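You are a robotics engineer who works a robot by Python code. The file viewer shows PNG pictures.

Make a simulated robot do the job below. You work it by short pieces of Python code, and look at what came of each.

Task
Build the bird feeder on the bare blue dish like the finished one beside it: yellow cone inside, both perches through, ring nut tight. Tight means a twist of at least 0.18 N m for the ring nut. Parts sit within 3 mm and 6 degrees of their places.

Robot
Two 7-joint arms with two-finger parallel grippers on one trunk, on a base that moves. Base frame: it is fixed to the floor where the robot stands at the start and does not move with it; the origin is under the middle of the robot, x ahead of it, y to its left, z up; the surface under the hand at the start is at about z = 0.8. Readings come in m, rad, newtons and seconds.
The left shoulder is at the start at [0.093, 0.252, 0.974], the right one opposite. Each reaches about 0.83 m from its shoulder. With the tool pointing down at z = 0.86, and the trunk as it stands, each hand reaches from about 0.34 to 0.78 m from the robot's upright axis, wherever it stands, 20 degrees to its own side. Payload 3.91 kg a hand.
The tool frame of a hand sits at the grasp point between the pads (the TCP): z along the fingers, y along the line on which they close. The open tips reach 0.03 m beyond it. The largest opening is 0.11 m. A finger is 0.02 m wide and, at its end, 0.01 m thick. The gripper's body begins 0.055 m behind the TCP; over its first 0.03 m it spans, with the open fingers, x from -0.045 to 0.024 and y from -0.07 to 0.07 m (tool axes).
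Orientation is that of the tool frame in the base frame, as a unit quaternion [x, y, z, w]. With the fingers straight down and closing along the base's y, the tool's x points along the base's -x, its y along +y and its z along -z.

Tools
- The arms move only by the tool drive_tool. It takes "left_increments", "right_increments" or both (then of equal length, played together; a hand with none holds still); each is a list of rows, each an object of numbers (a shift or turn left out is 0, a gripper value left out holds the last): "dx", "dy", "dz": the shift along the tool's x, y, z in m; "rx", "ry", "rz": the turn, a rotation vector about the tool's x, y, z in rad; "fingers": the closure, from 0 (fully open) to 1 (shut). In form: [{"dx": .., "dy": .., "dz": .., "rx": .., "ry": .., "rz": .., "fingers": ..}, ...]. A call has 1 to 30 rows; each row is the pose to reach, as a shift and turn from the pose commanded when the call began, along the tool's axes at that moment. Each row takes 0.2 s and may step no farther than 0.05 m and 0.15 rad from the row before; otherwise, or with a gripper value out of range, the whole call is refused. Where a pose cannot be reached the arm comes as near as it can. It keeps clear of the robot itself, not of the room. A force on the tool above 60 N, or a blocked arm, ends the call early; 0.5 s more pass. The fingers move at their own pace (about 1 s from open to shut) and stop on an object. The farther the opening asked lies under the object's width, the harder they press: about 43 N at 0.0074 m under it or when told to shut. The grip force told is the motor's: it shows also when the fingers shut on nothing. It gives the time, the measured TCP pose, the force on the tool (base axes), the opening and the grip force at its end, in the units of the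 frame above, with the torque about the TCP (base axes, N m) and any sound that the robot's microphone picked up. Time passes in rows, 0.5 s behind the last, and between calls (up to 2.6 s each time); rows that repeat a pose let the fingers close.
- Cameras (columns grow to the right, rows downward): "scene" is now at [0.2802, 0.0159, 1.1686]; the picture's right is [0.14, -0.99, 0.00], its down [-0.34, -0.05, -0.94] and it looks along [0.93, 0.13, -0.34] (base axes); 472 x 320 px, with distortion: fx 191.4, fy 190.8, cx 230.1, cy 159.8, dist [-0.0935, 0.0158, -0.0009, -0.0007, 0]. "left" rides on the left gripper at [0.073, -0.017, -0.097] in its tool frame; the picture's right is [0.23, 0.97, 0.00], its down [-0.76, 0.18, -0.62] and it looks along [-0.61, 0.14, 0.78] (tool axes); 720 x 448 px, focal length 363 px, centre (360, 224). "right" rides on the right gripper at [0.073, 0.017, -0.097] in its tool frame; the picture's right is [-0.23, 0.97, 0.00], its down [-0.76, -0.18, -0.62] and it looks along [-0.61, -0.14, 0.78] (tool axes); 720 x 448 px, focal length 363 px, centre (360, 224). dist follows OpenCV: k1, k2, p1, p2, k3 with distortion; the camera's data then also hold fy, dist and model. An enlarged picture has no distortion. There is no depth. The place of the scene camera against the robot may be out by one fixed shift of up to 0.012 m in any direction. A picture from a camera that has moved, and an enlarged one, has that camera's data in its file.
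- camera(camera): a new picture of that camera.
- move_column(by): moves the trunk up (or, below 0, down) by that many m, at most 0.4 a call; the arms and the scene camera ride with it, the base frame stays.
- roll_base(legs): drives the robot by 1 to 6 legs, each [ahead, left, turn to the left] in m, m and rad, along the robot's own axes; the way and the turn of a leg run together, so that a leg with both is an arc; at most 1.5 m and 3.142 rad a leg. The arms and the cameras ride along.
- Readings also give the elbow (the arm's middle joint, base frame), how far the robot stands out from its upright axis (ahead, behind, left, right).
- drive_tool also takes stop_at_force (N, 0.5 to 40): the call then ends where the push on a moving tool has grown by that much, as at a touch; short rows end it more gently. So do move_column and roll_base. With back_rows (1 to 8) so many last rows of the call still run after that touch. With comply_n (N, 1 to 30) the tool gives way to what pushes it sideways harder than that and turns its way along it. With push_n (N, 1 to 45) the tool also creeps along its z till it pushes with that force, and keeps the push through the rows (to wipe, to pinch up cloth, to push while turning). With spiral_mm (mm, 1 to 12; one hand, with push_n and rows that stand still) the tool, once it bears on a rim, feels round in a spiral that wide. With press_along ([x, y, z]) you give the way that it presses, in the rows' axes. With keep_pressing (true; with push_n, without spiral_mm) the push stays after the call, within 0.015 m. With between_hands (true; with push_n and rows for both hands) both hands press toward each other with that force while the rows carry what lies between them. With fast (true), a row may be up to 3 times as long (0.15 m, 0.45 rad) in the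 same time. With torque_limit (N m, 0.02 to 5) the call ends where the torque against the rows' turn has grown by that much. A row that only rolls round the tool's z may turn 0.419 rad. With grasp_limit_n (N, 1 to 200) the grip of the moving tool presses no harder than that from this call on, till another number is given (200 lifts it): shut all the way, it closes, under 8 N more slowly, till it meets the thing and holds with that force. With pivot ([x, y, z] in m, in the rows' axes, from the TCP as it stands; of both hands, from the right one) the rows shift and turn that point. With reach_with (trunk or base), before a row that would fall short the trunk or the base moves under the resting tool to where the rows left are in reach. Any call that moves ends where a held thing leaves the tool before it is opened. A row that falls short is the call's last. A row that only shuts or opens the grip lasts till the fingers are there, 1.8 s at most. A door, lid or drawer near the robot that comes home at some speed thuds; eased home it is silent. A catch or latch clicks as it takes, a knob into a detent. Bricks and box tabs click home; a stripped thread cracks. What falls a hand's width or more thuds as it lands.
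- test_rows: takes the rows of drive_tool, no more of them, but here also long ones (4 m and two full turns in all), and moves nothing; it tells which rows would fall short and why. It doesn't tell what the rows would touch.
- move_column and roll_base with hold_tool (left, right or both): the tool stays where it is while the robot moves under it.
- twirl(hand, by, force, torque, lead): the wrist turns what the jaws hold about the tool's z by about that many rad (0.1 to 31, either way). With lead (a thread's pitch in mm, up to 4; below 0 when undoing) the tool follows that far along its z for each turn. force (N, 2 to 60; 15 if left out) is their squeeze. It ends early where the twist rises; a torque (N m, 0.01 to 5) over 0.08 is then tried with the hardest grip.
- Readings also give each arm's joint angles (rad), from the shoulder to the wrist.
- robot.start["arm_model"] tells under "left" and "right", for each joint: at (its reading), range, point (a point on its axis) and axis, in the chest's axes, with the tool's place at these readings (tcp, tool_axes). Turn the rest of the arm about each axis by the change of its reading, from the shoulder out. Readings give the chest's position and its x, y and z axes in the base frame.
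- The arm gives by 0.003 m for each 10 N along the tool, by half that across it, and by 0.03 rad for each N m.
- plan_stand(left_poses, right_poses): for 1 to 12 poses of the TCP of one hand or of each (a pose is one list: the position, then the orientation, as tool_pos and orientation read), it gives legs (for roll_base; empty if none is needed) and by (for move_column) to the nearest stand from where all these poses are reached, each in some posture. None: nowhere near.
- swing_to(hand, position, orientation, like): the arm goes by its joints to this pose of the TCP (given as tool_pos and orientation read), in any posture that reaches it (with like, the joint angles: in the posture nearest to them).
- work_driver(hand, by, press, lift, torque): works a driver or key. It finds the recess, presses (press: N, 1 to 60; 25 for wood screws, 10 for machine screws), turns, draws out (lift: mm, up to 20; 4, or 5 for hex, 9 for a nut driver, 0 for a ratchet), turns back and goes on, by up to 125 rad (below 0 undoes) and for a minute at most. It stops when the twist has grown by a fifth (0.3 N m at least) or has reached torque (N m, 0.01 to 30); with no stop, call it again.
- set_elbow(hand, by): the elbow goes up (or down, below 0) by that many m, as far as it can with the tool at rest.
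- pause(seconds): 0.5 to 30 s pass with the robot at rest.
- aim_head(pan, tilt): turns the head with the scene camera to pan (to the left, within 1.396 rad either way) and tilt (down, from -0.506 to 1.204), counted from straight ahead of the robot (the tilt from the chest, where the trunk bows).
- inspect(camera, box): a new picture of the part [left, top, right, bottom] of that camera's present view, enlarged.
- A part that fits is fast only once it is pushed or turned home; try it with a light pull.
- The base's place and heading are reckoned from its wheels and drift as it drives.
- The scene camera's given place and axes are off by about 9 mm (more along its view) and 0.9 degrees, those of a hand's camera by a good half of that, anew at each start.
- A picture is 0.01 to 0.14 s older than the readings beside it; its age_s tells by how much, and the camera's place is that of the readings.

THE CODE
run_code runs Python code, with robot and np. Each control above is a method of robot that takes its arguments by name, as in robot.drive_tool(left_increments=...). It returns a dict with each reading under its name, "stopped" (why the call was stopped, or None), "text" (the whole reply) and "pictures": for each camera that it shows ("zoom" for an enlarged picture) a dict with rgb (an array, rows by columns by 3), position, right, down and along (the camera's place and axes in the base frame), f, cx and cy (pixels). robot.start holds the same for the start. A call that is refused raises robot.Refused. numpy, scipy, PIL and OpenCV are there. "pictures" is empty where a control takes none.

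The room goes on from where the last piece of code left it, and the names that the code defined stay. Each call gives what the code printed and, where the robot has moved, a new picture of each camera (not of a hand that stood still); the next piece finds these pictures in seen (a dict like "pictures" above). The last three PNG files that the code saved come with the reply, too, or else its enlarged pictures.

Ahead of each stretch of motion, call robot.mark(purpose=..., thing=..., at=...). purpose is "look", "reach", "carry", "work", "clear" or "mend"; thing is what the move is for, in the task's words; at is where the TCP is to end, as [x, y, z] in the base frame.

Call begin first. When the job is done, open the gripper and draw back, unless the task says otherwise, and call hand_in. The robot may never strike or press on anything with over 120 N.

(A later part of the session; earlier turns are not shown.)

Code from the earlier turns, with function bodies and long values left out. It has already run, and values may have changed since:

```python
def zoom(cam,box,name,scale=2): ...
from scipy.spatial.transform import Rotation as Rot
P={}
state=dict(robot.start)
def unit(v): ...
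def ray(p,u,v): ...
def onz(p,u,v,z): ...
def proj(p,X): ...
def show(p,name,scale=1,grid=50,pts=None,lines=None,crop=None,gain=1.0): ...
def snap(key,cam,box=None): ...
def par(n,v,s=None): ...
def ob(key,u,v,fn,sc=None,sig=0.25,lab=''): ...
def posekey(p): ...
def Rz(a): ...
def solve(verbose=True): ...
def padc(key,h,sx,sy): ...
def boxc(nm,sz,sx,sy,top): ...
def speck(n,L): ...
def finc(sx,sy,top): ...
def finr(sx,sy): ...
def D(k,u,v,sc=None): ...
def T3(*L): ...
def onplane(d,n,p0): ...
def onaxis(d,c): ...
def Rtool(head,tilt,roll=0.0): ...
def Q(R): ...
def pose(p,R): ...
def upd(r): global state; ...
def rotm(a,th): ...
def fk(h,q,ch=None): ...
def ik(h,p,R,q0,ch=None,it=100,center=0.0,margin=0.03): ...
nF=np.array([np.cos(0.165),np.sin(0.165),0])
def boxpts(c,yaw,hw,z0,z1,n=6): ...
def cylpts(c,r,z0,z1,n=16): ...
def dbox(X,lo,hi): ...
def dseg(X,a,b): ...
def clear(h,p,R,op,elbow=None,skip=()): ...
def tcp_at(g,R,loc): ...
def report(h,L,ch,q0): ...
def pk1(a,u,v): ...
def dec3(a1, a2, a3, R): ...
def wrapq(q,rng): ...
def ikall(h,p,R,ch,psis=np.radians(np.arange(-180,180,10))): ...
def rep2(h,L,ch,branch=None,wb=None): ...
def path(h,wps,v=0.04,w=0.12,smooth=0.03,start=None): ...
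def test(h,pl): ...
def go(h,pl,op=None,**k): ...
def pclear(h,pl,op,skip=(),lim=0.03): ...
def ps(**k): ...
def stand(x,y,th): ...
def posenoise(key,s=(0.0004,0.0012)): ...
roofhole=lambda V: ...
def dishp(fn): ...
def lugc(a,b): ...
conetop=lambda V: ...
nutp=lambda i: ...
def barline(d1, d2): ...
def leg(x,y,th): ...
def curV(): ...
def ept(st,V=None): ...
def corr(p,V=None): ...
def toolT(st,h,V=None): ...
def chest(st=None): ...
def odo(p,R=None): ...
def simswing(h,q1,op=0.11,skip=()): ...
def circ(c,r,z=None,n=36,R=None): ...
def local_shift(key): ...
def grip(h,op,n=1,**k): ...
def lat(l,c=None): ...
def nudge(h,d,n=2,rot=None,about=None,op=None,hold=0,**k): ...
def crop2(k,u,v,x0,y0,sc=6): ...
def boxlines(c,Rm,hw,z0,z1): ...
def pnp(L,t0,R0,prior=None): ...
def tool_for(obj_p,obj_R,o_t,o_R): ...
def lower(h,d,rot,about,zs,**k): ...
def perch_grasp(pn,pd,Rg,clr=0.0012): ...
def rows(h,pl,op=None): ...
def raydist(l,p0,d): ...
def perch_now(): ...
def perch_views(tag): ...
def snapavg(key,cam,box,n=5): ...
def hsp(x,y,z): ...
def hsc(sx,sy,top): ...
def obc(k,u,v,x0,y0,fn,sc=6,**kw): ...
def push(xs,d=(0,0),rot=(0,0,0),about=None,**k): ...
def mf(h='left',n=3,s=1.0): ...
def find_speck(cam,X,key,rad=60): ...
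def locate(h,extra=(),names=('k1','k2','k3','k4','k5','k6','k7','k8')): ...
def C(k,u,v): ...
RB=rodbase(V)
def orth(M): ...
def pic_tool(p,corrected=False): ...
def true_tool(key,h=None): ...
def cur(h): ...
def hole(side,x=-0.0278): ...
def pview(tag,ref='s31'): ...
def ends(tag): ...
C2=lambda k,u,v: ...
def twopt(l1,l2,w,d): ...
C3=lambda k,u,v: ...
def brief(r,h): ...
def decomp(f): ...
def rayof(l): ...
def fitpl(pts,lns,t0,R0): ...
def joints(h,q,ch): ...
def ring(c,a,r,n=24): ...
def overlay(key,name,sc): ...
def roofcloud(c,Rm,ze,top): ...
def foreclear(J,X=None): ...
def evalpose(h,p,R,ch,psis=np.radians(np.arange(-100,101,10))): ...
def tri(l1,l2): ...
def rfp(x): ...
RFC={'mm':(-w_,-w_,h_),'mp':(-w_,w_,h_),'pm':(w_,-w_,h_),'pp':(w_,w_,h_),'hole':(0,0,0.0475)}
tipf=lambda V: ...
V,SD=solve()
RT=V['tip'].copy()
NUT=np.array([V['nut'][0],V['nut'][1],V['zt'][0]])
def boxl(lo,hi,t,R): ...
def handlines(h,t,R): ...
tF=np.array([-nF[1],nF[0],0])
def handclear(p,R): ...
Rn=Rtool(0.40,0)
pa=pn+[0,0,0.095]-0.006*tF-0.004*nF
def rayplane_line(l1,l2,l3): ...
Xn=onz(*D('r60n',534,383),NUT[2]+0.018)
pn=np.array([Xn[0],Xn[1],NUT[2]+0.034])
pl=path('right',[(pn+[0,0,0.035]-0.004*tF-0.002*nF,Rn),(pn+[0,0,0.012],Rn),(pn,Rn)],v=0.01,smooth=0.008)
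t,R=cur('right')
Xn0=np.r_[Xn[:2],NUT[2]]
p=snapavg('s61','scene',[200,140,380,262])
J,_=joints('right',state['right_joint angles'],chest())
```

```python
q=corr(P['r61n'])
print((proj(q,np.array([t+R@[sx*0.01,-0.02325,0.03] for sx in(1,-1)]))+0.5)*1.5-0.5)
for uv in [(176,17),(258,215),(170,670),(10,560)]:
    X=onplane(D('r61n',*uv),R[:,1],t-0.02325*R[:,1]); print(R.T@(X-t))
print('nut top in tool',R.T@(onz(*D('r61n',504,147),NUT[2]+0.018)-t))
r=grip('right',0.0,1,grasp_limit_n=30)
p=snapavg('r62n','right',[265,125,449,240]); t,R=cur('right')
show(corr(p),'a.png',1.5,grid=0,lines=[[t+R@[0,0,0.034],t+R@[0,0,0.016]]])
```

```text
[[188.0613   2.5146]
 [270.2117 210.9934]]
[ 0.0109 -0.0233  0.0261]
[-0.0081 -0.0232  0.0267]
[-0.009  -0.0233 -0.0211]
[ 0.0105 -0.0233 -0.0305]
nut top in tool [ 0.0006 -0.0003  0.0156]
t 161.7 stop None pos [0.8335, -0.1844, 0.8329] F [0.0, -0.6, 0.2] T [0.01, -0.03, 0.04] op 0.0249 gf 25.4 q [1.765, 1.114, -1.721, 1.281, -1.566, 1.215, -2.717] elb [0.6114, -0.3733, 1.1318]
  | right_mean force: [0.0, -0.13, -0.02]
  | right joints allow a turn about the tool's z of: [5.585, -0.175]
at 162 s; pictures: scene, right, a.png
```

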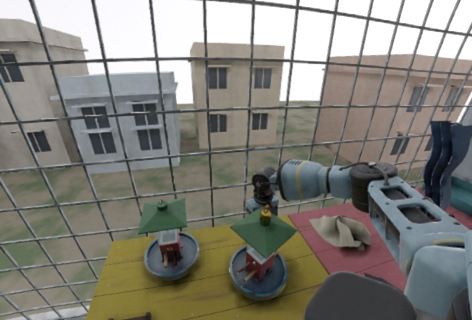

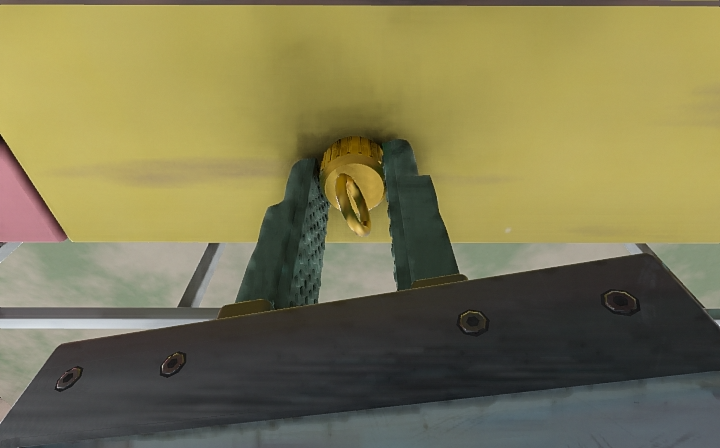

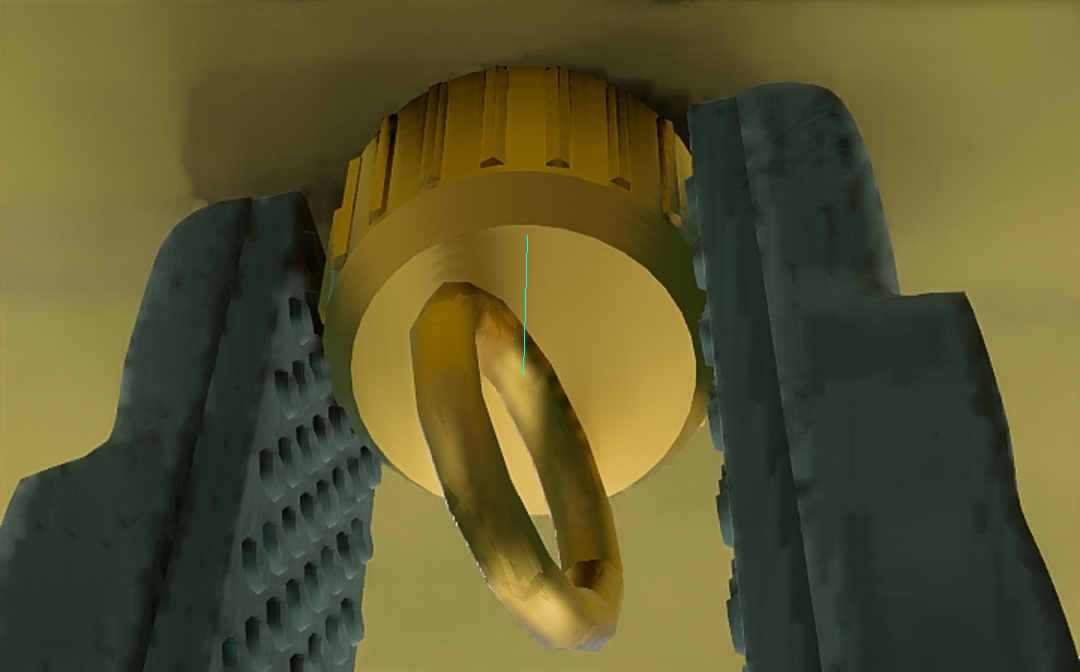

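```python
t,R=cur('right')
nt=R.T@(onz(*D('r62n',523.5,370),NUT[2]+0.018)-t); nb=nt+R.T@np.array([0,0,-0.018]); print(nt,nb)
Rr_=Rtool(0.65,0); ph=np.array([RT[0],RT[1],RT[2]+0.036])-Rr_@nb
for pp_ in (ph,ph-[0,0,0.04]):
    sol,d=evalpose('right',pp_,Rr_,chest(),np.radians(np.arange(70,121,10)))
    print(round(d,3),[(s[0],s[1].round(2),round(float(s[3]),3),round(float(s[4][2]),2)) for s in sol if s[1][1]<1.57 and s[1][5]>0])
pl=path('right',[(t+[0,0,0.04]-0.004*tF-0.002*nF,R),(t+[0,0,0.11]-0.004*tF-0.006*nF,R),(t+[0,0,0.25]+0.01*tF-0.02*nF,R),(ph+[0.012,-0.05,0.012],Rr_),(ph,Rr_)],v=0.028,smooth=0.03)
for p_,R_ in pl:
    sol,d=evalpose('right',p_,R_,chest(),np.radians([90,105,120]))
    print(p_.round(3),handclear(p_,R_),[(s[0],round(float(s[3]),3)) for s in sol if s[1][1]<1.57 and s[1][5]>0])
test('right',pl); pclear('right',pl,0.025)
```

```text
[0.0006 0.0002 0.0155] [0.0006 0.0002 0.0335]
0.569 [(70, array([ 2.39,  0.43, -1.93,  1.16, -1.16,  1.56, -2.49]), 0.17, 1.29), (80, array([ 2.29,  0.45, -1.74,  1.16, -1.3 ,  1.65, -2.45]), 0.141, 1.26), (90, array([ 2.19,  0.46, -1.55,  1.16, -1.44,  1.75, -2.44]), 0.11, 1.24), (100, array([ 2.09,  0.45, -1.35,  1.16, -1.59,  1.85, -2.43]), 0.077, 1.21), (110, array([ 1.99,  0.42, -1.16,  1.16, -1.73,  1.95, -2.44]), 0.043, 1.19)]
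0.562 [(70, array([ 2.33,  0.45, -1.94,  1.21, -1.2 ,  1.49, -2.46]), 0.15, 1.27), (80, array([ 2.23,  0.47, -1.75,  1.21, -1.34,  1.59, -2.43]), 0.121, 1.24), (90, array([ 2.12,  0.48, -1.55,  1.21, -1.48,  1.69, -2.42]), 0.09, 1.22), (100, array([ 2.01,  0.47, -1.36,  1.21, -1.62,  1.8 , -2.41]), 0.058, 1.19), (110, array([ 1.91,  0.44, -1.17,  1.21, -1.77,  1.9 , -2.43]), 0.023, 1.16), (120, array([ 1.82,  0.4 , -0.98,  1.21, -1.92,  2.  , -2.46]), -0.011, 1.14)]
[ 0.833 -0.177  0.847] (0.029, 0.041) [(90, 0.05), (105, 0.039), (120, 0.028)]
[ 0.832 -0.179  0.872] (0.023, 0.045) [(90, 0.065), (105, 0.053), (120, 0.04)]
[ 0.831 -0.18   0.9  ] (0.03, 0.06) [(90, 0.082), (105, 0.069), (120, 0.057)]
[ 0.829 -0.18   0.927] (0.047, 0.081) [(90, 0.095), (105, 0.088), (120, 0.074)]
[ 0.827 -0.179  0.955] (0.069, 0.099) [(90, 0.104), (105, 0.096), (120, 0.086)]
[ 0.824 -0.177  0.983] (0.077, 0.106) [(90, 0.115), (105, 0.106), (120, 0.094)]
[ 0.821 -0.175  1.01 ] (0.085, 0.118) [(90, 0.128), (105, 0.118), (120, 0.105)]
[ 0.818 -0.172  1.037] (0.099, 0.134) [(90, 0.143), (105, 0.132), (120, 0.117)]
[ 0.814 -0.166  1.061] (0.113, 0.149) [(90, 0.156), (105, 0.143)]
[ 0.808 -0.154  1.078] (0.123, 0.159) [(90, 0.162), (105, 0.149)]
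[ 0.801 -0.133  1.087] (0.125, 0.162) [(90, 0.162), (105, 0.146)]
[ 0.793 -0.108  1.092] (0.126, 0.163) [(90, 0.158), (105, 0.141)]
[ 0.784 -0.082  1.096] (0.129, 0.166) [(90, 0.155), (105, 0.135)]
[ 0.776 -0.055  1.099] (0.136, 0.172) [(90, 0.153), (105, 0.13)]
[ 0.768 -0.029  1.103] (0.146, 0.181) [(90, 0.152), (105, 0.126)]
[ 0.759 -0.003  1.106] (0.158, 0.193) [(90, 0.152), (105, 0.118)]
[0.751 0.023 1.11 ] (0.173, 0.207) [(90, 0.152), (105, 0.105)]
[0.743 0.05  1.113] (0.189, 0.222) [(90, 0.141), (105, 0.092)]
[0.735 0.076 1.115] (0.207, 0.239) [(90, 0.13), (105, 0.082)]
[0.727 0.102 1.113] (0.224, 0.255) [(90, 0.121), (105, 0.073)]
[0.721 0.126 1.109] (0.24, 0.269) [(90, 0.114), (105, 0.064)]
[0.718 0.138 1.106] (0.248, 0.277) [(90, 0.11), (105, 0.06)]
22 rows: every row is in reach
{'fin': ('cam', 0.019, 1), 'fence': ('g', 0.004, 0)}
at 162 s; pictures: scene
```

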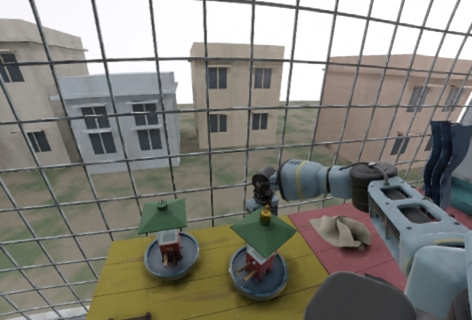

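```python
pseat=np.array([RT[0],RT[1],RT[2]-0.002])-Rr_@nb
robot.mark(purpose='carry',thing='ring nut',at=odo(pseat))
pm=np.array([0.792,-0.11,1.036])
pl=path('right',[(t+[0,0,0.04]-0.004*tF-0.002*nF,R),(t+[0,0,0.11]-0.004*tF-0.006*nF,R),(t+[0,0,0.165]+0.005*tF-0.012*nF,R),(pm,Rtool(0.47,0))],v=0.022,smooth=0.025)
print([handclear(p_,R_)[0] for p_,R_ in pl]); test('right',pl); pclear('right',pl,0.025)
r=go('right',pl)
if r['stopped'] is None:
    r=upd(robot.move_column(by=0.08)); brief(r,'right'); print(r['chest position'],r['chest axes'],r['left_tool_pos'])
print(cur('right'))
```

```text
[0.031, 0.024, 0.024, 0.032, 0.045, 0.061, 0.073, 0.073, 0.072, 0.07, 0.07, 0.072, 0.074]
13 rows: every row is in reach
{'fin': ('cam', 0.019, 2), 'fence': ('g', 0.004, 0)}
t 164.8 stop None pos [0.7949, -0.1186, 1.0362] F [-0.3, 0.4, -0.6] T [-0.02, 0.02, 0.01] op 0.0249 gf 25.7 q [2.103, 1.112, -1.581, 1.522, -1.518, 1.677, -2.546] elb [0.6138, -0.3717, 1.1915]
  | right joints allow a turn about the tool's z of: [5.585, -0.349]
   off target mm [ 1.2 -0.8  0.2] mrad [ 0.3  0.9 -5.2]
t 166.3 stop None pos [0.7944, -0.1188, 1.1141] F [-0.1, 0.5, 0.5] T [-0.02, -0.01, 0.02] op 0.0249 gf 25.6 q [1.609, 0.948, -1.257, 1.279, -1.691, 1.775, -2.655] elb [0.5909, -0.3445, 1.2449]
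[0.1038, -0.0796, 1.2594] [[0.7978, 0.5872, -0.1371], [-0.5927, 0.8054, 0.0001], [0.1105, 0.0811, 0.9906]] [0.2143, 0.5601, 1.1934]
(array([ 0.7947, -0.1087,  1.1134]), array([[-0.8915, -0.4531, -0.0047],
       [-0.4531,  0.8915,  0.0024],
       [ 0.0031,  0.0043, -1.    ]]))
at 166 s; pictures: scene, right, left
```

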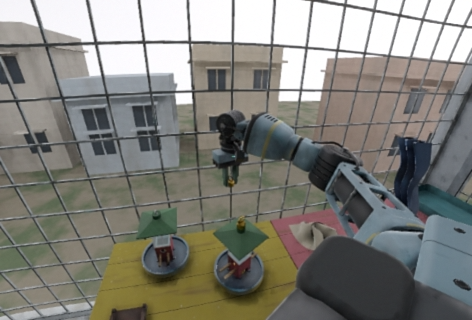

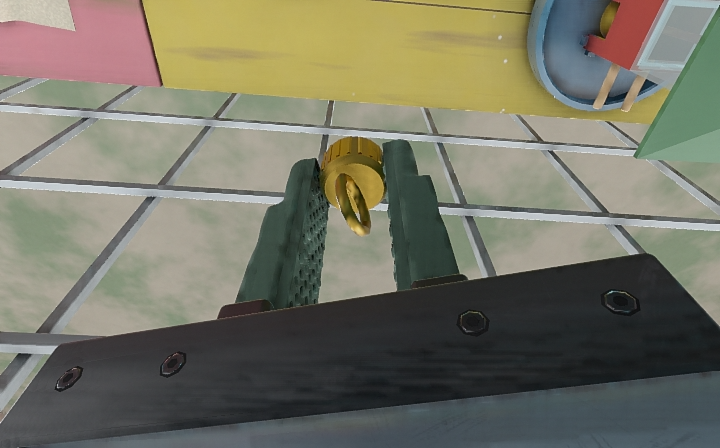

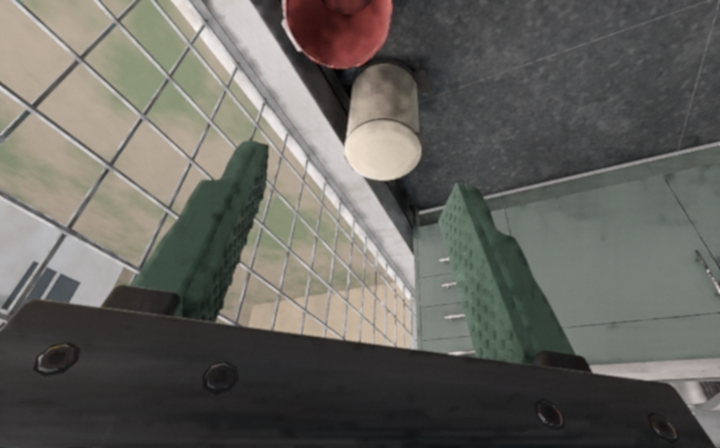

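```python
snapavg('r63p','right',[480,0,705,140])
Rr_=Rtool(0.58,0); ph=np.array([RT[0],RT[1],RT[2]+0.038])-Rr_@nb
for pp_ in (ph,ph-[0,0,0.05]):
    sol,d=evalpose('right',pp_,Rr_,chest(),np.radians(np.arange(80,131,10)))
    print(round(d,3),[(s[0],s[1].round(2),round(float(s[3]),3),round(float(s[4][2]),2)) for s in sol if s[1][1]<1.57 and s[1][5]>0])
pl=path('right',[(ph+[0.012,-0.05,0.006],Rr_),(ph,Rr_)],v=0.025,smooth=0.03)
rr=robot.test_rows(right_increments=rows('right',pl+[(ph-[0,0,0.05],Rr_)],None)); print(rr['text'])
if 'every row is in reach' in rr['text']:
    r=go('right',pl)
    J,_=joints('right',state['right_joint angles'],chest()); print(foreclear(J),J[3][0])
    t,R=cur('right')
    p=snapavg('r64','right',[180,10,534,230]); show(corr(p),'a.png',1.5,grid=0,pts=[RT])
    uv=proj(corr(snap('s64f','scene')),RT+[0,0,0.0])[0]; SN=[int(uv[0]-39),int(uv[1]-24),int(uv[0]+40),int(uv[1]+29)]
    p=snapavg('s64','scene',SN); show(corr(p),'b.png',2,grid=0,pts=[RT,t+R@nb],gain=1.4)
```

```text
0.605 [(80, array([ 1.85,  0.32, -1.75,  0.87, -1.38,  1.56, -2.54]), 0.176, 1.3), (90, array([ 1.77,  0.33, -1.56,  0.87, -1.54,  1.63, -2.53]), 0.152, 1.28), (100, array([ 1.7 ,  0.32, -1.38,  0.87, -1.7 ,  1.71, -2.53]), 0.129, 1.26), (110, array([ 1.63,  0.3 , -1.2 ,  0.87, -1.86,  1.78, -2.55]), 0.106, 1.24), (120, array([ 1.56,  0.27, -1.02,  0.87, -2.02,  1.85, -2.58]), 0.085, 1.22), (130, array([ 1.5 ,  0.23, -0.85,  0.87, -2.19,  1.92, -2.62]), 0.068, 1.21)]
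0.604 [(80, array([ 1.77,  0.33, -1.76,  0.89, -1.42,  1.48, -2.53]), 0.149, 1.27), (90, array([ 1.69,  0.33, -1.57,  0.89, -1.58,  1.56, -2.52]), 0.125, 1.25), (100, array([ 1.62,  0.33, -1.39,  0.89, -1.73,  1.63, -2.53]), 0.102, 1.23), (110, array([ 1.55,  0.31, -1.21,  0.89, -1.89,  1.71, -2.55]), 0.08, 1.22), (120, array([ 1.48,  0.28, -1.03,  0.89, -2.05,  1.78, -2.58]), 0.061, 1.2), (130, array([ 1.42,  0.23, -0.85,  0.89, -2.22,  1.85, -2.62]), 0.047, 1.18)]
every row is in reach
t 169.2 stop None pos [0.7209, 0.1298, 1.1093] F [0.4, 0.6, -0.5] T [0.03, 0.03, 0.0] op 0.0249 gf 25.4 q [1.676, 0.316, -1.318, 0.869, -1.752, 1.735, -2.536] elb [0.5733, -0.1391, 1.256]
  | right joints allow a turn about the tool's z of: [5.585, -0.349]
   off target mm [-1.8 -0.5  1.2] mrad [ 1.9  1.7 -5.9]
0.1226043311296222 [ 0.575  -0.1334  1.2547]
at 169 s; pictures: scene, right, a.png, b.png
```

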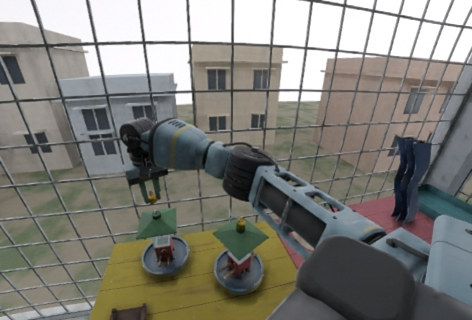

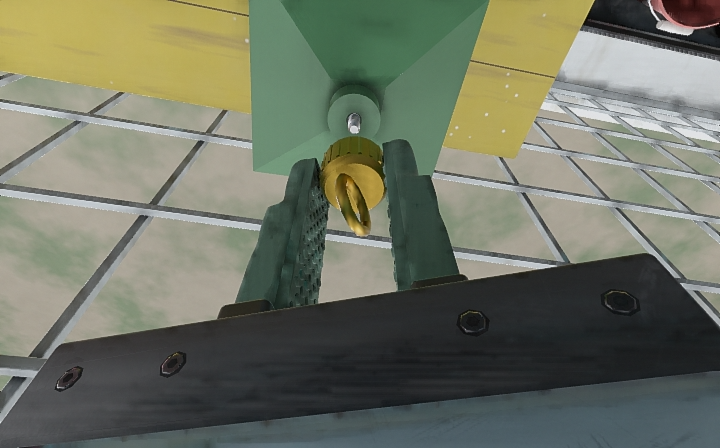

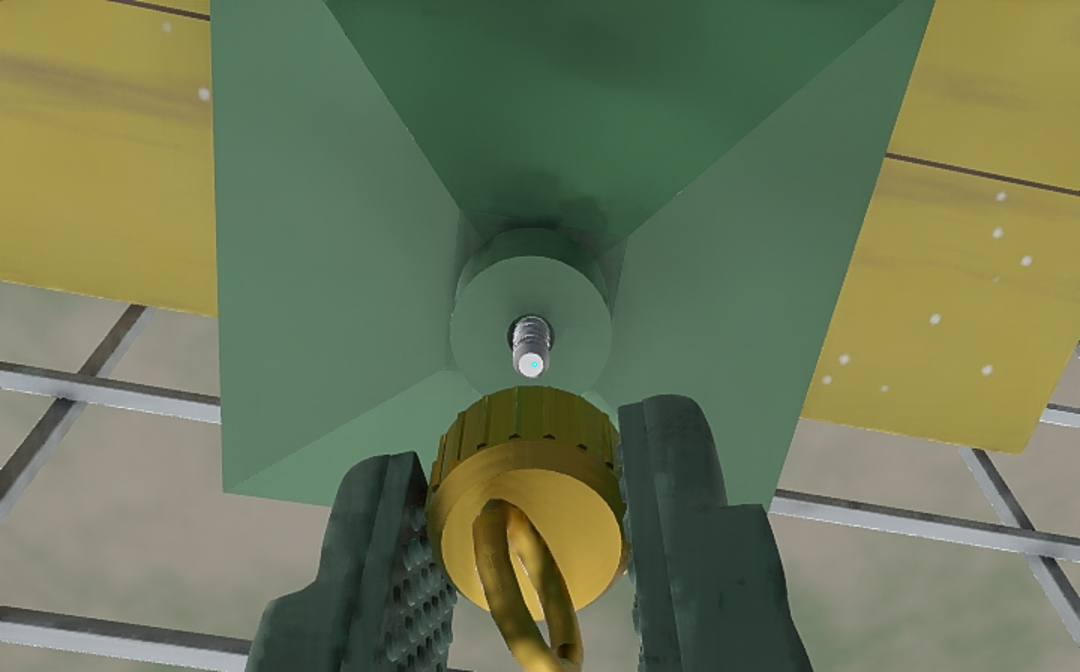

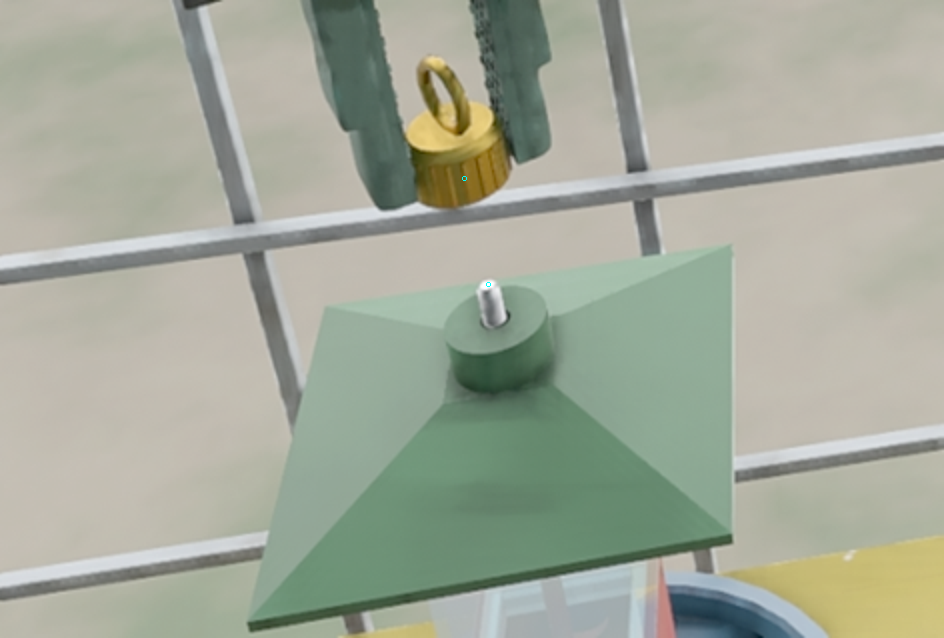

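```python
SP=lambda k:np.r_[V[k],V['zt'][0]]
t2,R2=locate('right',extra=[(RT,('r64',531,365)),(rfp(RFC['pm'])(V),('r64',224,493)),(SP('m4'),('r64',987,370)),(SP('m5'),('r64',935,319)),(SP('m1'),('r64',204,94)),(SP('k4'),('r64',844,359))][:4]+[(SP('k4'),('r64',844,359))],names=())
print('m1/m2',proj(corr(P['r64']),np.array([SP('m1'),SP('m2')]))*1.5)
b0=t2+R2@nb; ax=R2@unit(nt-nb); print(b0,RT,ax,R2[:,2])
KN={'a':onz(*D('r64',459,209),0.9765+0.0335),'b':onz(*D('r64',628,237),0.9765+0.0335)}; print(KN)
d=RT-b0; rot=np.cross(-R2[:,2],[0,0,1.0]); print(d,rot)
t,R=cur('right'); dR=Rot.from_rotvec(rot).as_matrix(); Rg=dR@R; pg=RT+[0,0,0.004]-Rg@nb
pl=path('right',[(pg+[0,0,0.02],Rg),(pg,Rg)],v=0.008,smooth=0.005)
r=go('right',pl,stop_at_force=4)
t,R=cur('right'); print(t+R@nb-RT)
p=snapavg('r65','right',[180,10,534,230]); show(corr(p),'a.png',1.5,grid=0,pts=[RT,KN['a'],KN['b']])
p=snapavg('s65','scene',SN); show(corr(p),'b.png',6,grid=0,pts=[RT,t+R@nb,t+R@nt],gain=1.4,crop=(170,70,320,180))
```

```text
locate 5 [-0.   0.3  0.  -0.6  0.1  0.2  0.1 -0.2  0.2  0.1] [ 0.0004 -0.0001 -0.      0.0004  0.0011  0.0009]
m1/m2 [[202.4413  94.6513]
 [241.1368 170.2765]]
[0.7155 0.1381 1.076 ] [0.7176 0.1381 1.037 ] [ 0.0058 -0.0038  1.    ] [-0.0026  0.0031 -1.    ]
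{'a': array([0.7059, 0.1205, 1.01  ]), 'b': array([0.7005, 0.1499, 1.01  ])}
[ 0.0021 -0.0001 -0.0391] [-0.0031 -0.0026  0.    ]
t 171.1 stop None pos [0.7212, 0.1319, 1.0762] F [0.2, 0.3, 0.2] T [0.01, -0.01, 0.01] op 0.0249 gf 25.7 q [1.627, 0.312, -1.337, 0.86, -1.768, 1.684, -2.541] elb [0.5726, -0.138, 1.2364]
  | right joints allow a turn about the tool's z of: [5.585, -0.349]
   off target mm [-0.4  0.8  0.1] mrad [-6.3  0.7 -0.5]
[-0.0004  0.0006  0.0041]
at 171 s; pictures: scene, right, a.png, b.png
```

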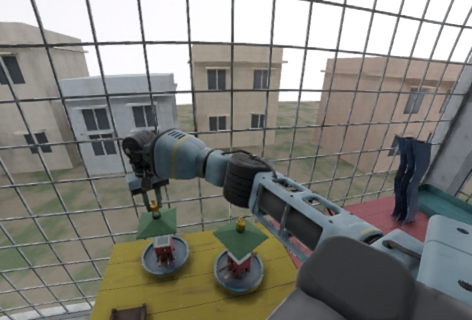

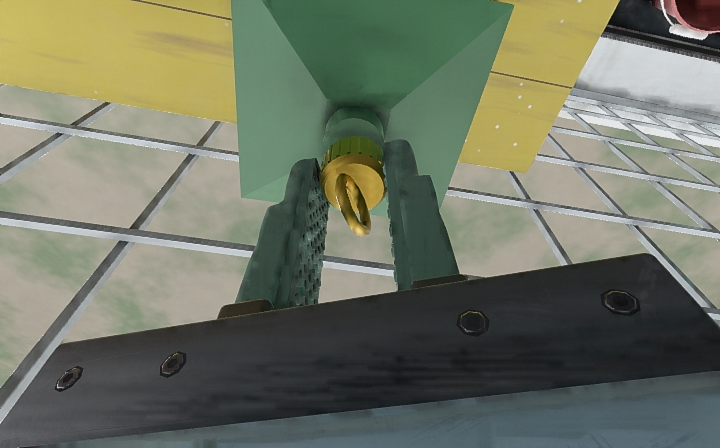

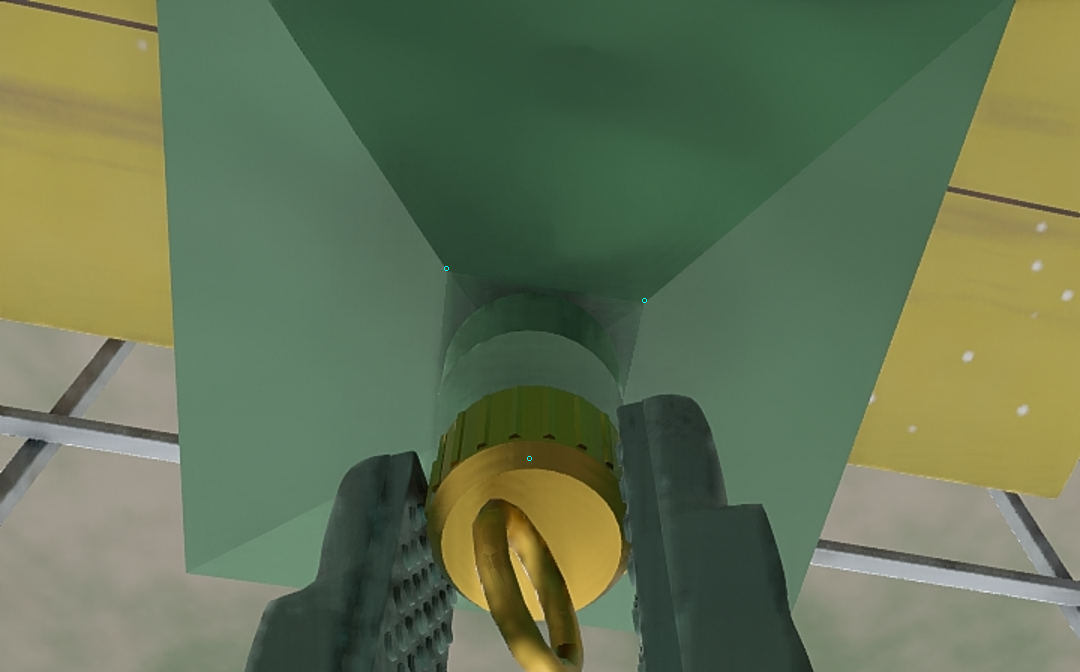

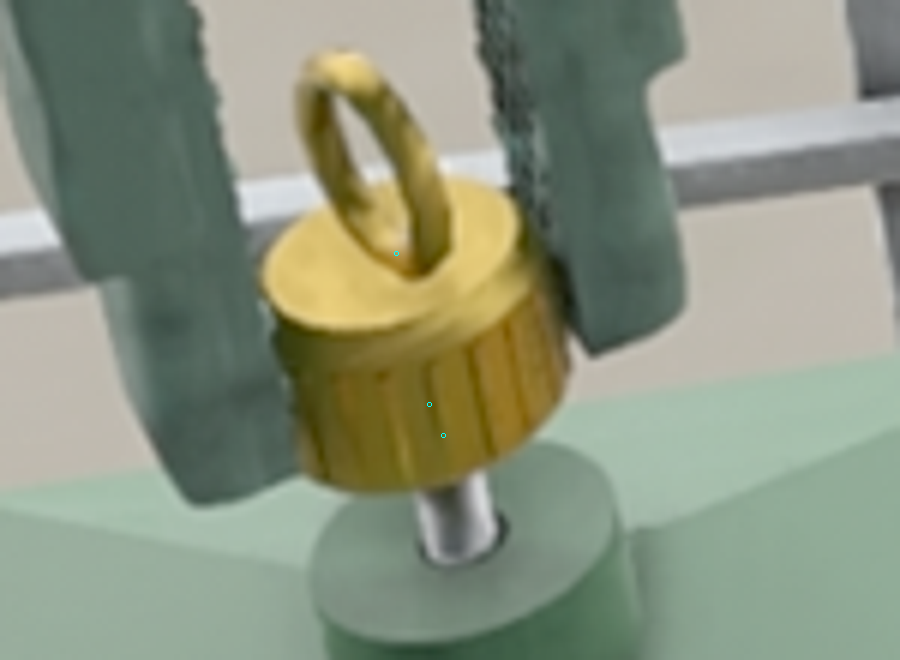

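```python
t2,R2=locate('right',extra=[(KN['a'],('r65',446,269)),(KN['b'],('r65',645,301)),(rfp(RFC['pm'])(V),('r65',188,573)),(SP('m4'),('r65',1022,410)),(SP('m5'),('r65',968,357))],names=())
b0=t2+R2@nb; print(b0-RT,R2[:,2],R2@unit(nt-nb))
d=RT-b0; d[2]=0
r=lower('right',d*0.6,np.cross(-R2[:,2],[0,0,1.0])*0.5,b0,[0.0015,0.003,0.004,0.005,0.006,0.007,0.008,0.009,0.010,0.011,0.012,0.013,0.014,0.015,0.016],stop_at_force=3)
t,R=cur('right'); print(t+R@nb-RT)
p=snapavg('r66','right',[180,10,534,230]); show(corr(p),'a.png',1.5,grid=0,pts=[RT,KN['a'],KN['b']])
p=snapavg('s66','scene',SN); show(corr(p),'b.png',6,grid=0,pts=[RT,t+R@nb,t+R@nt],gain=1.4,crop=(170,80,320,190))
```

```text
locate 5 [ 0.4  0.5 -0.6  0.6 -0.9 -0.9  1.1  0.1  0.5 -0.9] [-0.0004  0.0003 -0.0004  0.002   0.0024  0.0008]
[-0.0007  0.0005  0.0045] [-0.0033 -0.0047 -1.    ] [0.0065 0.0041 1.    ]
t 172.9 stop stopped in row 6 (right hand): the force on the tool changed by as much as was asked; the commanded pose now lies on the row's line, as far along as the tool got pos [0.7222, 0.1297, 1.0694] F [-0.6, 0.3, -0.9] T [0.04, -0.02, 0.01] op 0.0249 gf 25.3 q [1.618, 0.314, -1.339, 0.862, -1.77, 1.674, -2.545] elb [0.5732, -0.1408, 1.2367]
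  | right joints allow a turn about the tool's z of: [5.585, -0.349]
  | stopped in row 6 (right hand): the force on the tool changed by as much as was asked; the commanded pose now lies on the row's line, as far along as the tool got
   off target mm [ 1.2 -1.5 10.2] mrad [-2.7 -1.5 -0.3]
[ 0.001  -0.0014 -0.0013]
at 173 s; pictures: scene, right, a.png, b.png
```

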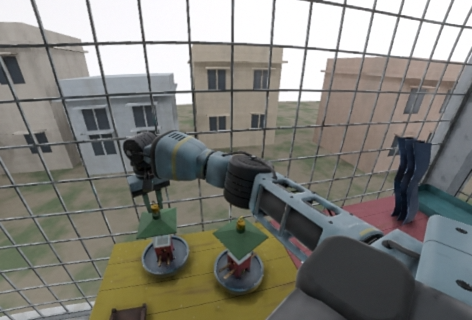

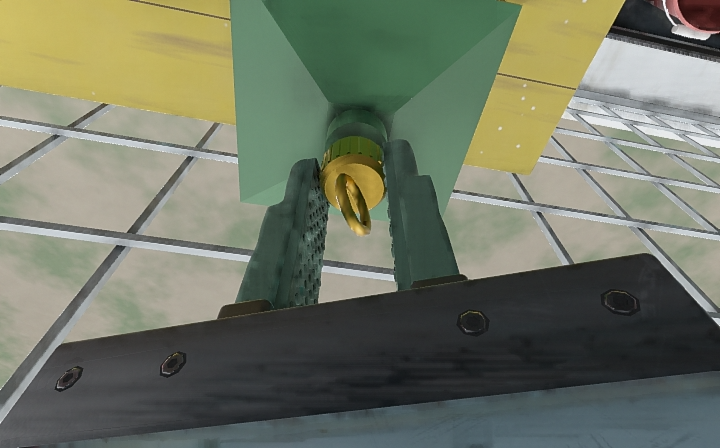

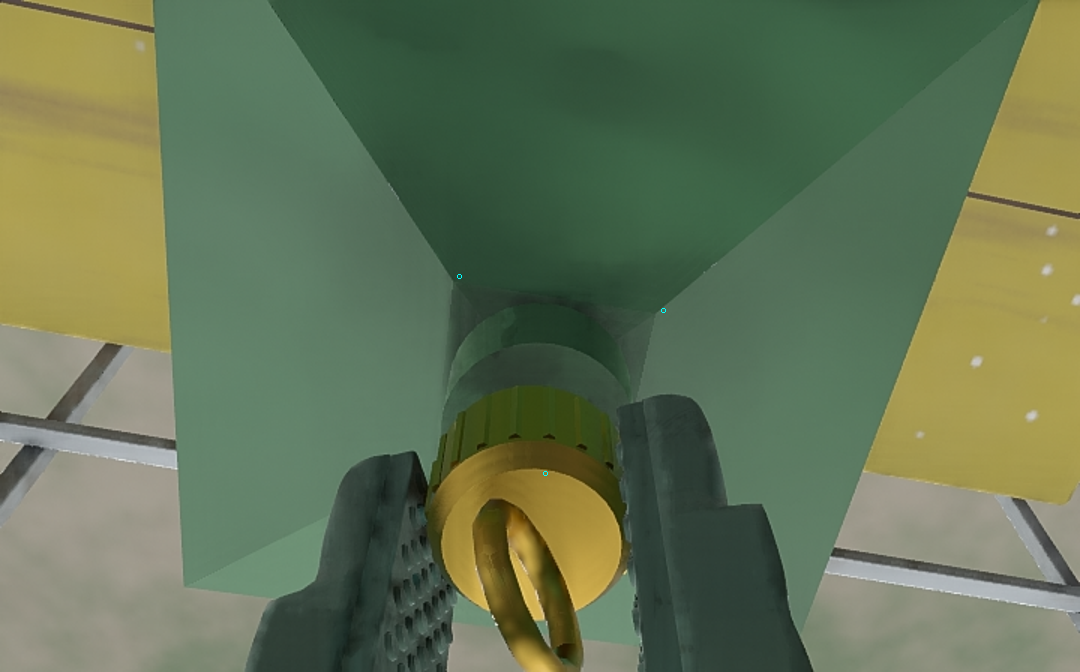

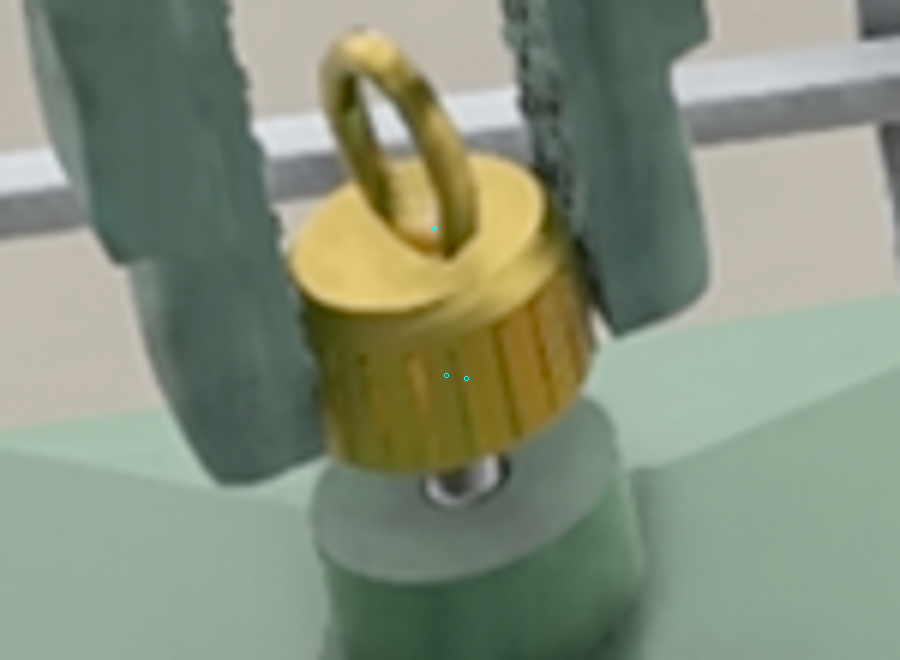

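```python
t2,R2=locate('right',extra=[(KN['a'],('r66',453,281)),(KN['b'],('r66',657,314)),(rfp(RFC['pm'])(V),('r66',185,586)),(SP('m4'),('r66',1032,415)),(SP('m5'),('r66',977,362))],names=())
b0=t2+R2@nb; print(b0-RT,R2[:,2],R2@unit(nt-nb))
print('nut top',lat(crop2('s66',419,232,170,80)),'knob',lat(crop2('s66',466,481,170,80)),'rod',lat(crop2('s66',463,480,170,80)))
print('before',lat(crop2('s65',391,253,170,70)),lat(crop2('s65',457,510,170,70)),lat(('s64',488,285)))
```

```text
locate 5 [ 0.1 -0.  -0.3  0.1  0.1 -0.   0.4  0.4  0.3 -0.9] [ 0.0005 -0.0003 -0.0002  0.0012  0.0024  0.    ]
[ 0.0002 -0.0008 -0.0014] [-0.002  -0.0037 -1.    ] [0.0051 0.003  1.    ]
nut top (-0.23, 1.0541) knob (0.3, 1.024) rod (0.53, 1.0243)
before (1.19, 1.0593) (0.27, 1.0279) (0.19, 1.037)
at 173 s; pictures: none, as the robot has not moved
```

```python
pend=np.array([RT[0],RT[1],1.024+0.0335])
robot.mark(purpose='work',thing='ring nut',at=odo(pend))
t,R=cur('right'); dl=R.T@np.array([-0.0001,0.0005,0])
rws=[{'dx':float(dl[0]),'dy':float(dl[1]),'rz':float(a)} for a in np.r_[0.05,0.2,np.arange(0.4,3.01,0.2)]]
print(robot.test_rows(right_increments=rws)['text'])
r=upd(robot.drive_tool(right_increments=rws,push_n=4,torque_limit=0.15)); brief(r,'right')
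t,R=cur('right'); print(t+R@nb-RT,R[:,2])
J,_=joints('right',state['right_joint angles'],chest()); print(foreclear(J))
p=snapavg('r67','right',[180,10,534,230]); show(corr(p),'a.png',1.5,grid=0,pts=[RT,KN['a'],KN['b']])
p=snapavg('s67','scene',SN); show(corr(p),'b.png',6,grid=0,pts=[RT,t+R@nb,t+R@nt],gain=1.4,crop=(170,80,320,190))
```

```text
every row is in reach
t 176.5 stop None pos [0.7222, 0.1301, 1.0607] F [-2.8, 0.1, 1.7] T [0.02, 0.08, 0.07] op 0.0248 gf 25.8 q [1.557, 0.305, -1.223, 0.871, -1.878, 1.705, 0.443] elb [0.573, -0.1374, 1.2175]
  | right joints allow a turn about the tool's z of: [2.618, -3.316]
[ 0.0016  0.0009 -0.0094] [ 0.0004 -0.0031 -1.    ]
0.08482663974986765
at 176 s; pictures: scene, right, a.png, b.png
```

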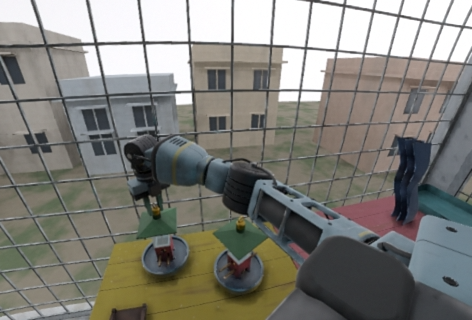

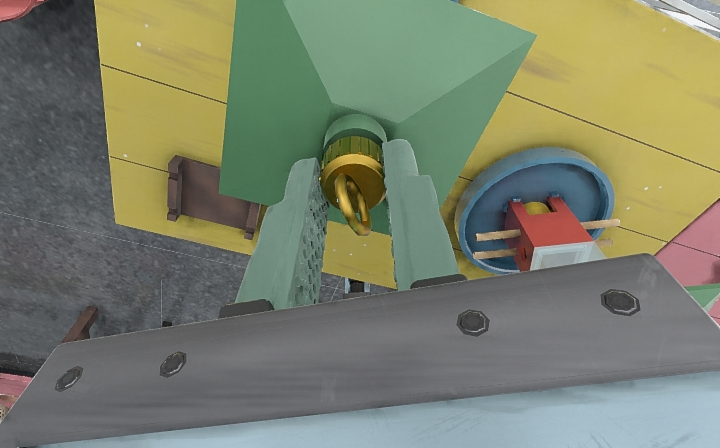

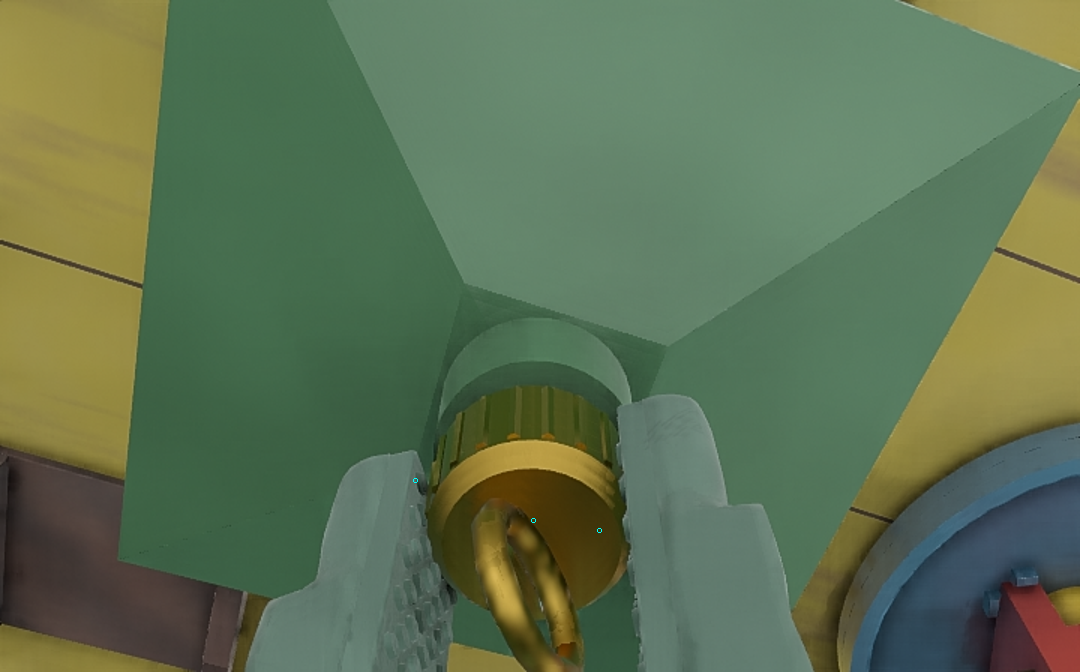

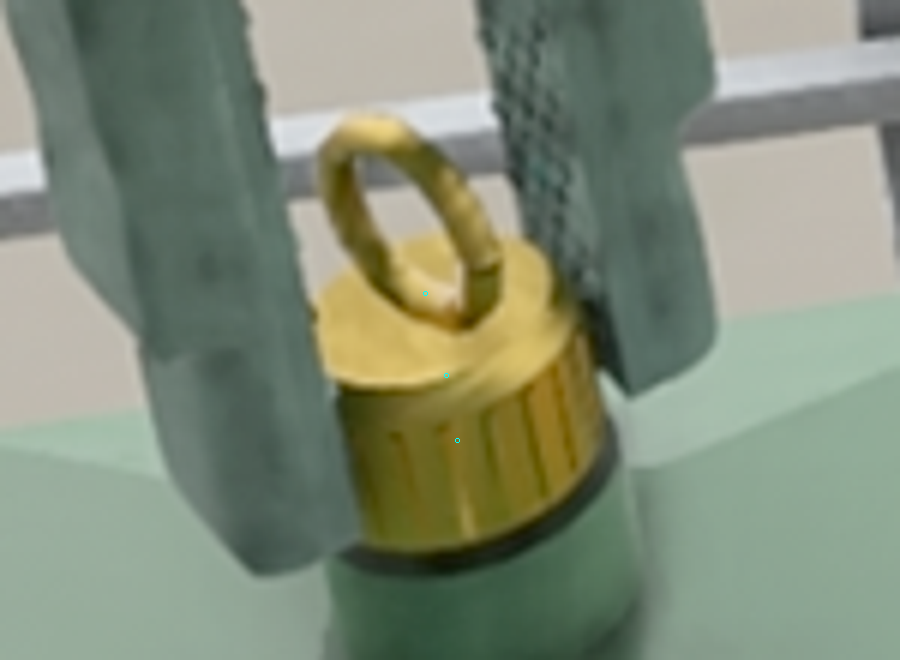

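```python
print('nut top',lat(crop2('s67',432,311,170,80)),'ring top',lat(crop2('s67',372,115,170,80)),lat(crop2('s66',365,32,170,80)))
r=upd(robot.twirl(hand='right',by=6.3,force=20,torque=0.27,lead=1.0)); brief(r,'right')
t,R=cur('right'); print(t+R@nb-RT,R[:,2])
J,_=joints('right',state['right_joint angles'],chest()); print(foreclear(J))
p=snapavg('r68','right',[180,10,534,230]); show(corr(p),'a.png',1.5,grid=0)
p=snapavg('s68','scene',SN); show(corr(p),'b.png',6,grid=0,gain=1.4,crop=(170,80,320,190))
```

```text
nut top (0.05, 1.0448) ring top (1.55, 1.0685) (0.7, 1.0778)
t 193.6 stop None pos [0.7208, 0.1304, 1.059] F [-0.4, 0.4, 0.1] T [0.02, -0.03, 0.0] op 0.0388 gf 0.2 q [1.595, 0.318, -1.326, 0.878, -1.798, 1.663, 0.49] elb [0.5727, -0.1396, 1.226]
  | right_mean force: [-0.15, -0.01, -0.15]
  | fingers rolled: 6.301
  | strokes: 4
[ 0.0035  0.0006 -0.0109] [ 0.0095 -0.0068 -0.9999]
0.09571491335439256
at 194 s; pictures: scene, right, a.png, b.png
```

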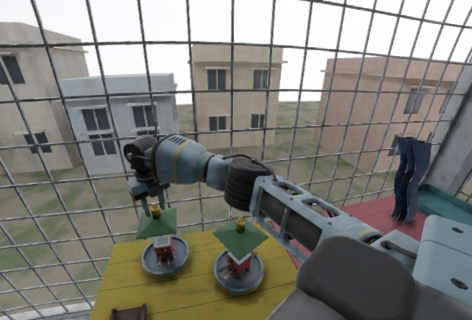

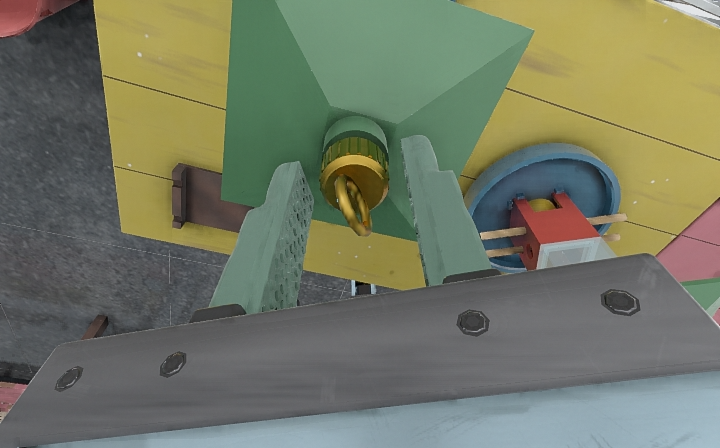

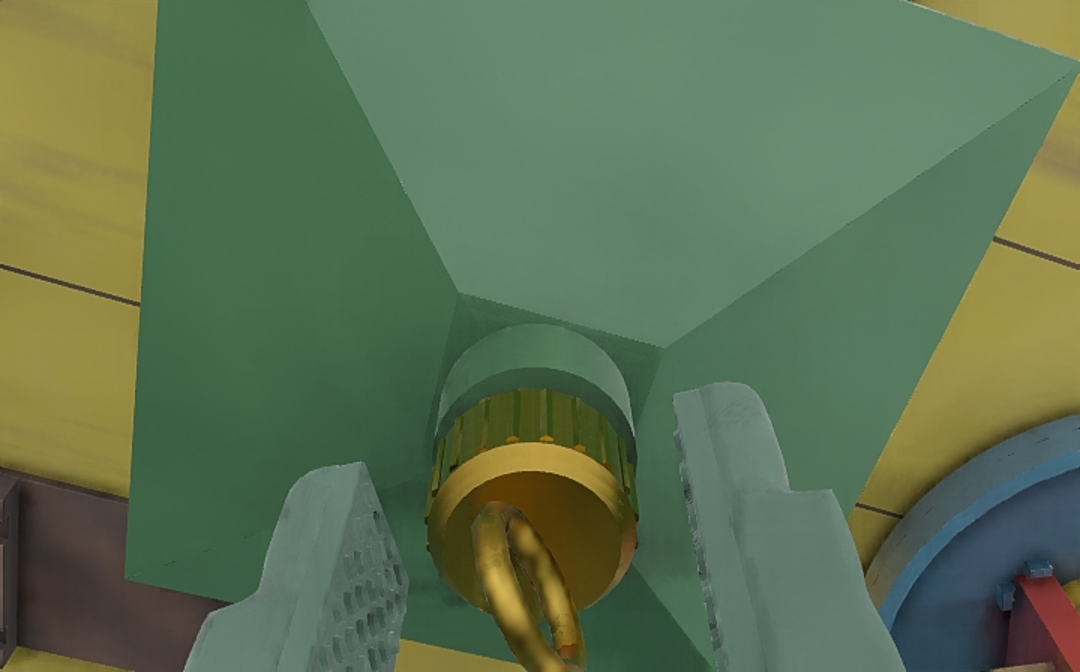

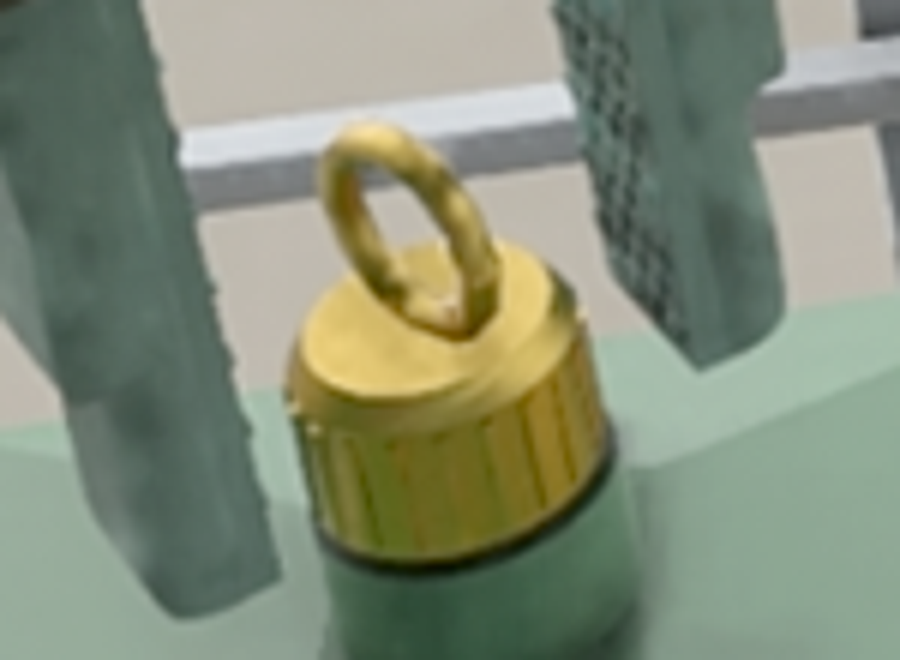

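```python
uv=proj(corr(P['s64f']),RB+[0,0,0.03])[0]; SD_=[int(uv[0]-39),int(uv[1]-26),int(uv[0]+40),int(uv[1]+27)]
snapavg('s68d','scene',SD_)
r=upd(robot.twirl(hand='right',by=12.6,force=20,torque=0.27,lead=1.0)); brief(r,'right')
t,R=cur('right'); print(t+R@nb-RT,R[:,2])
J,_=joints('right',state['right_joint angles'],chest()); print(foreclear(J))
p=snapavg('s69','scene',SN); show(corr(p),'b.png',6,grid=0,gain=1.4,crop=(170,80,320,190))
show(corr(P['s68d']),'a.png',2,grid=0,gain=1.4)
p=snapavg('s69d','scene',SD_); show(corr(p),'c.png',2,grid=0,gain=1.4)
```

```text
t 225.4 stop None pos [0.7207, 0.1297, 1.0583] F [-0.3, -0.2, 0.1] T [0.02, 0.01, 0.01] op 0.0388 gf 0.1 q [1.63, 0.321, -1.419, 0.874, -1.723, 1.628, 0.536] elb [0.5767, -0.1393, 1.2346]
  | right_mean force: [-0.06, -0.08, 0.04]
  | fingers rolled: 12.601
  | strokes: 6
[ 0.0015  0.0009 -0.0126] [ 0.0122 -0.013  -0.9998]
0.10614021252401674
at 225 s; pictures: scene, b.png, a.png, c.png
```

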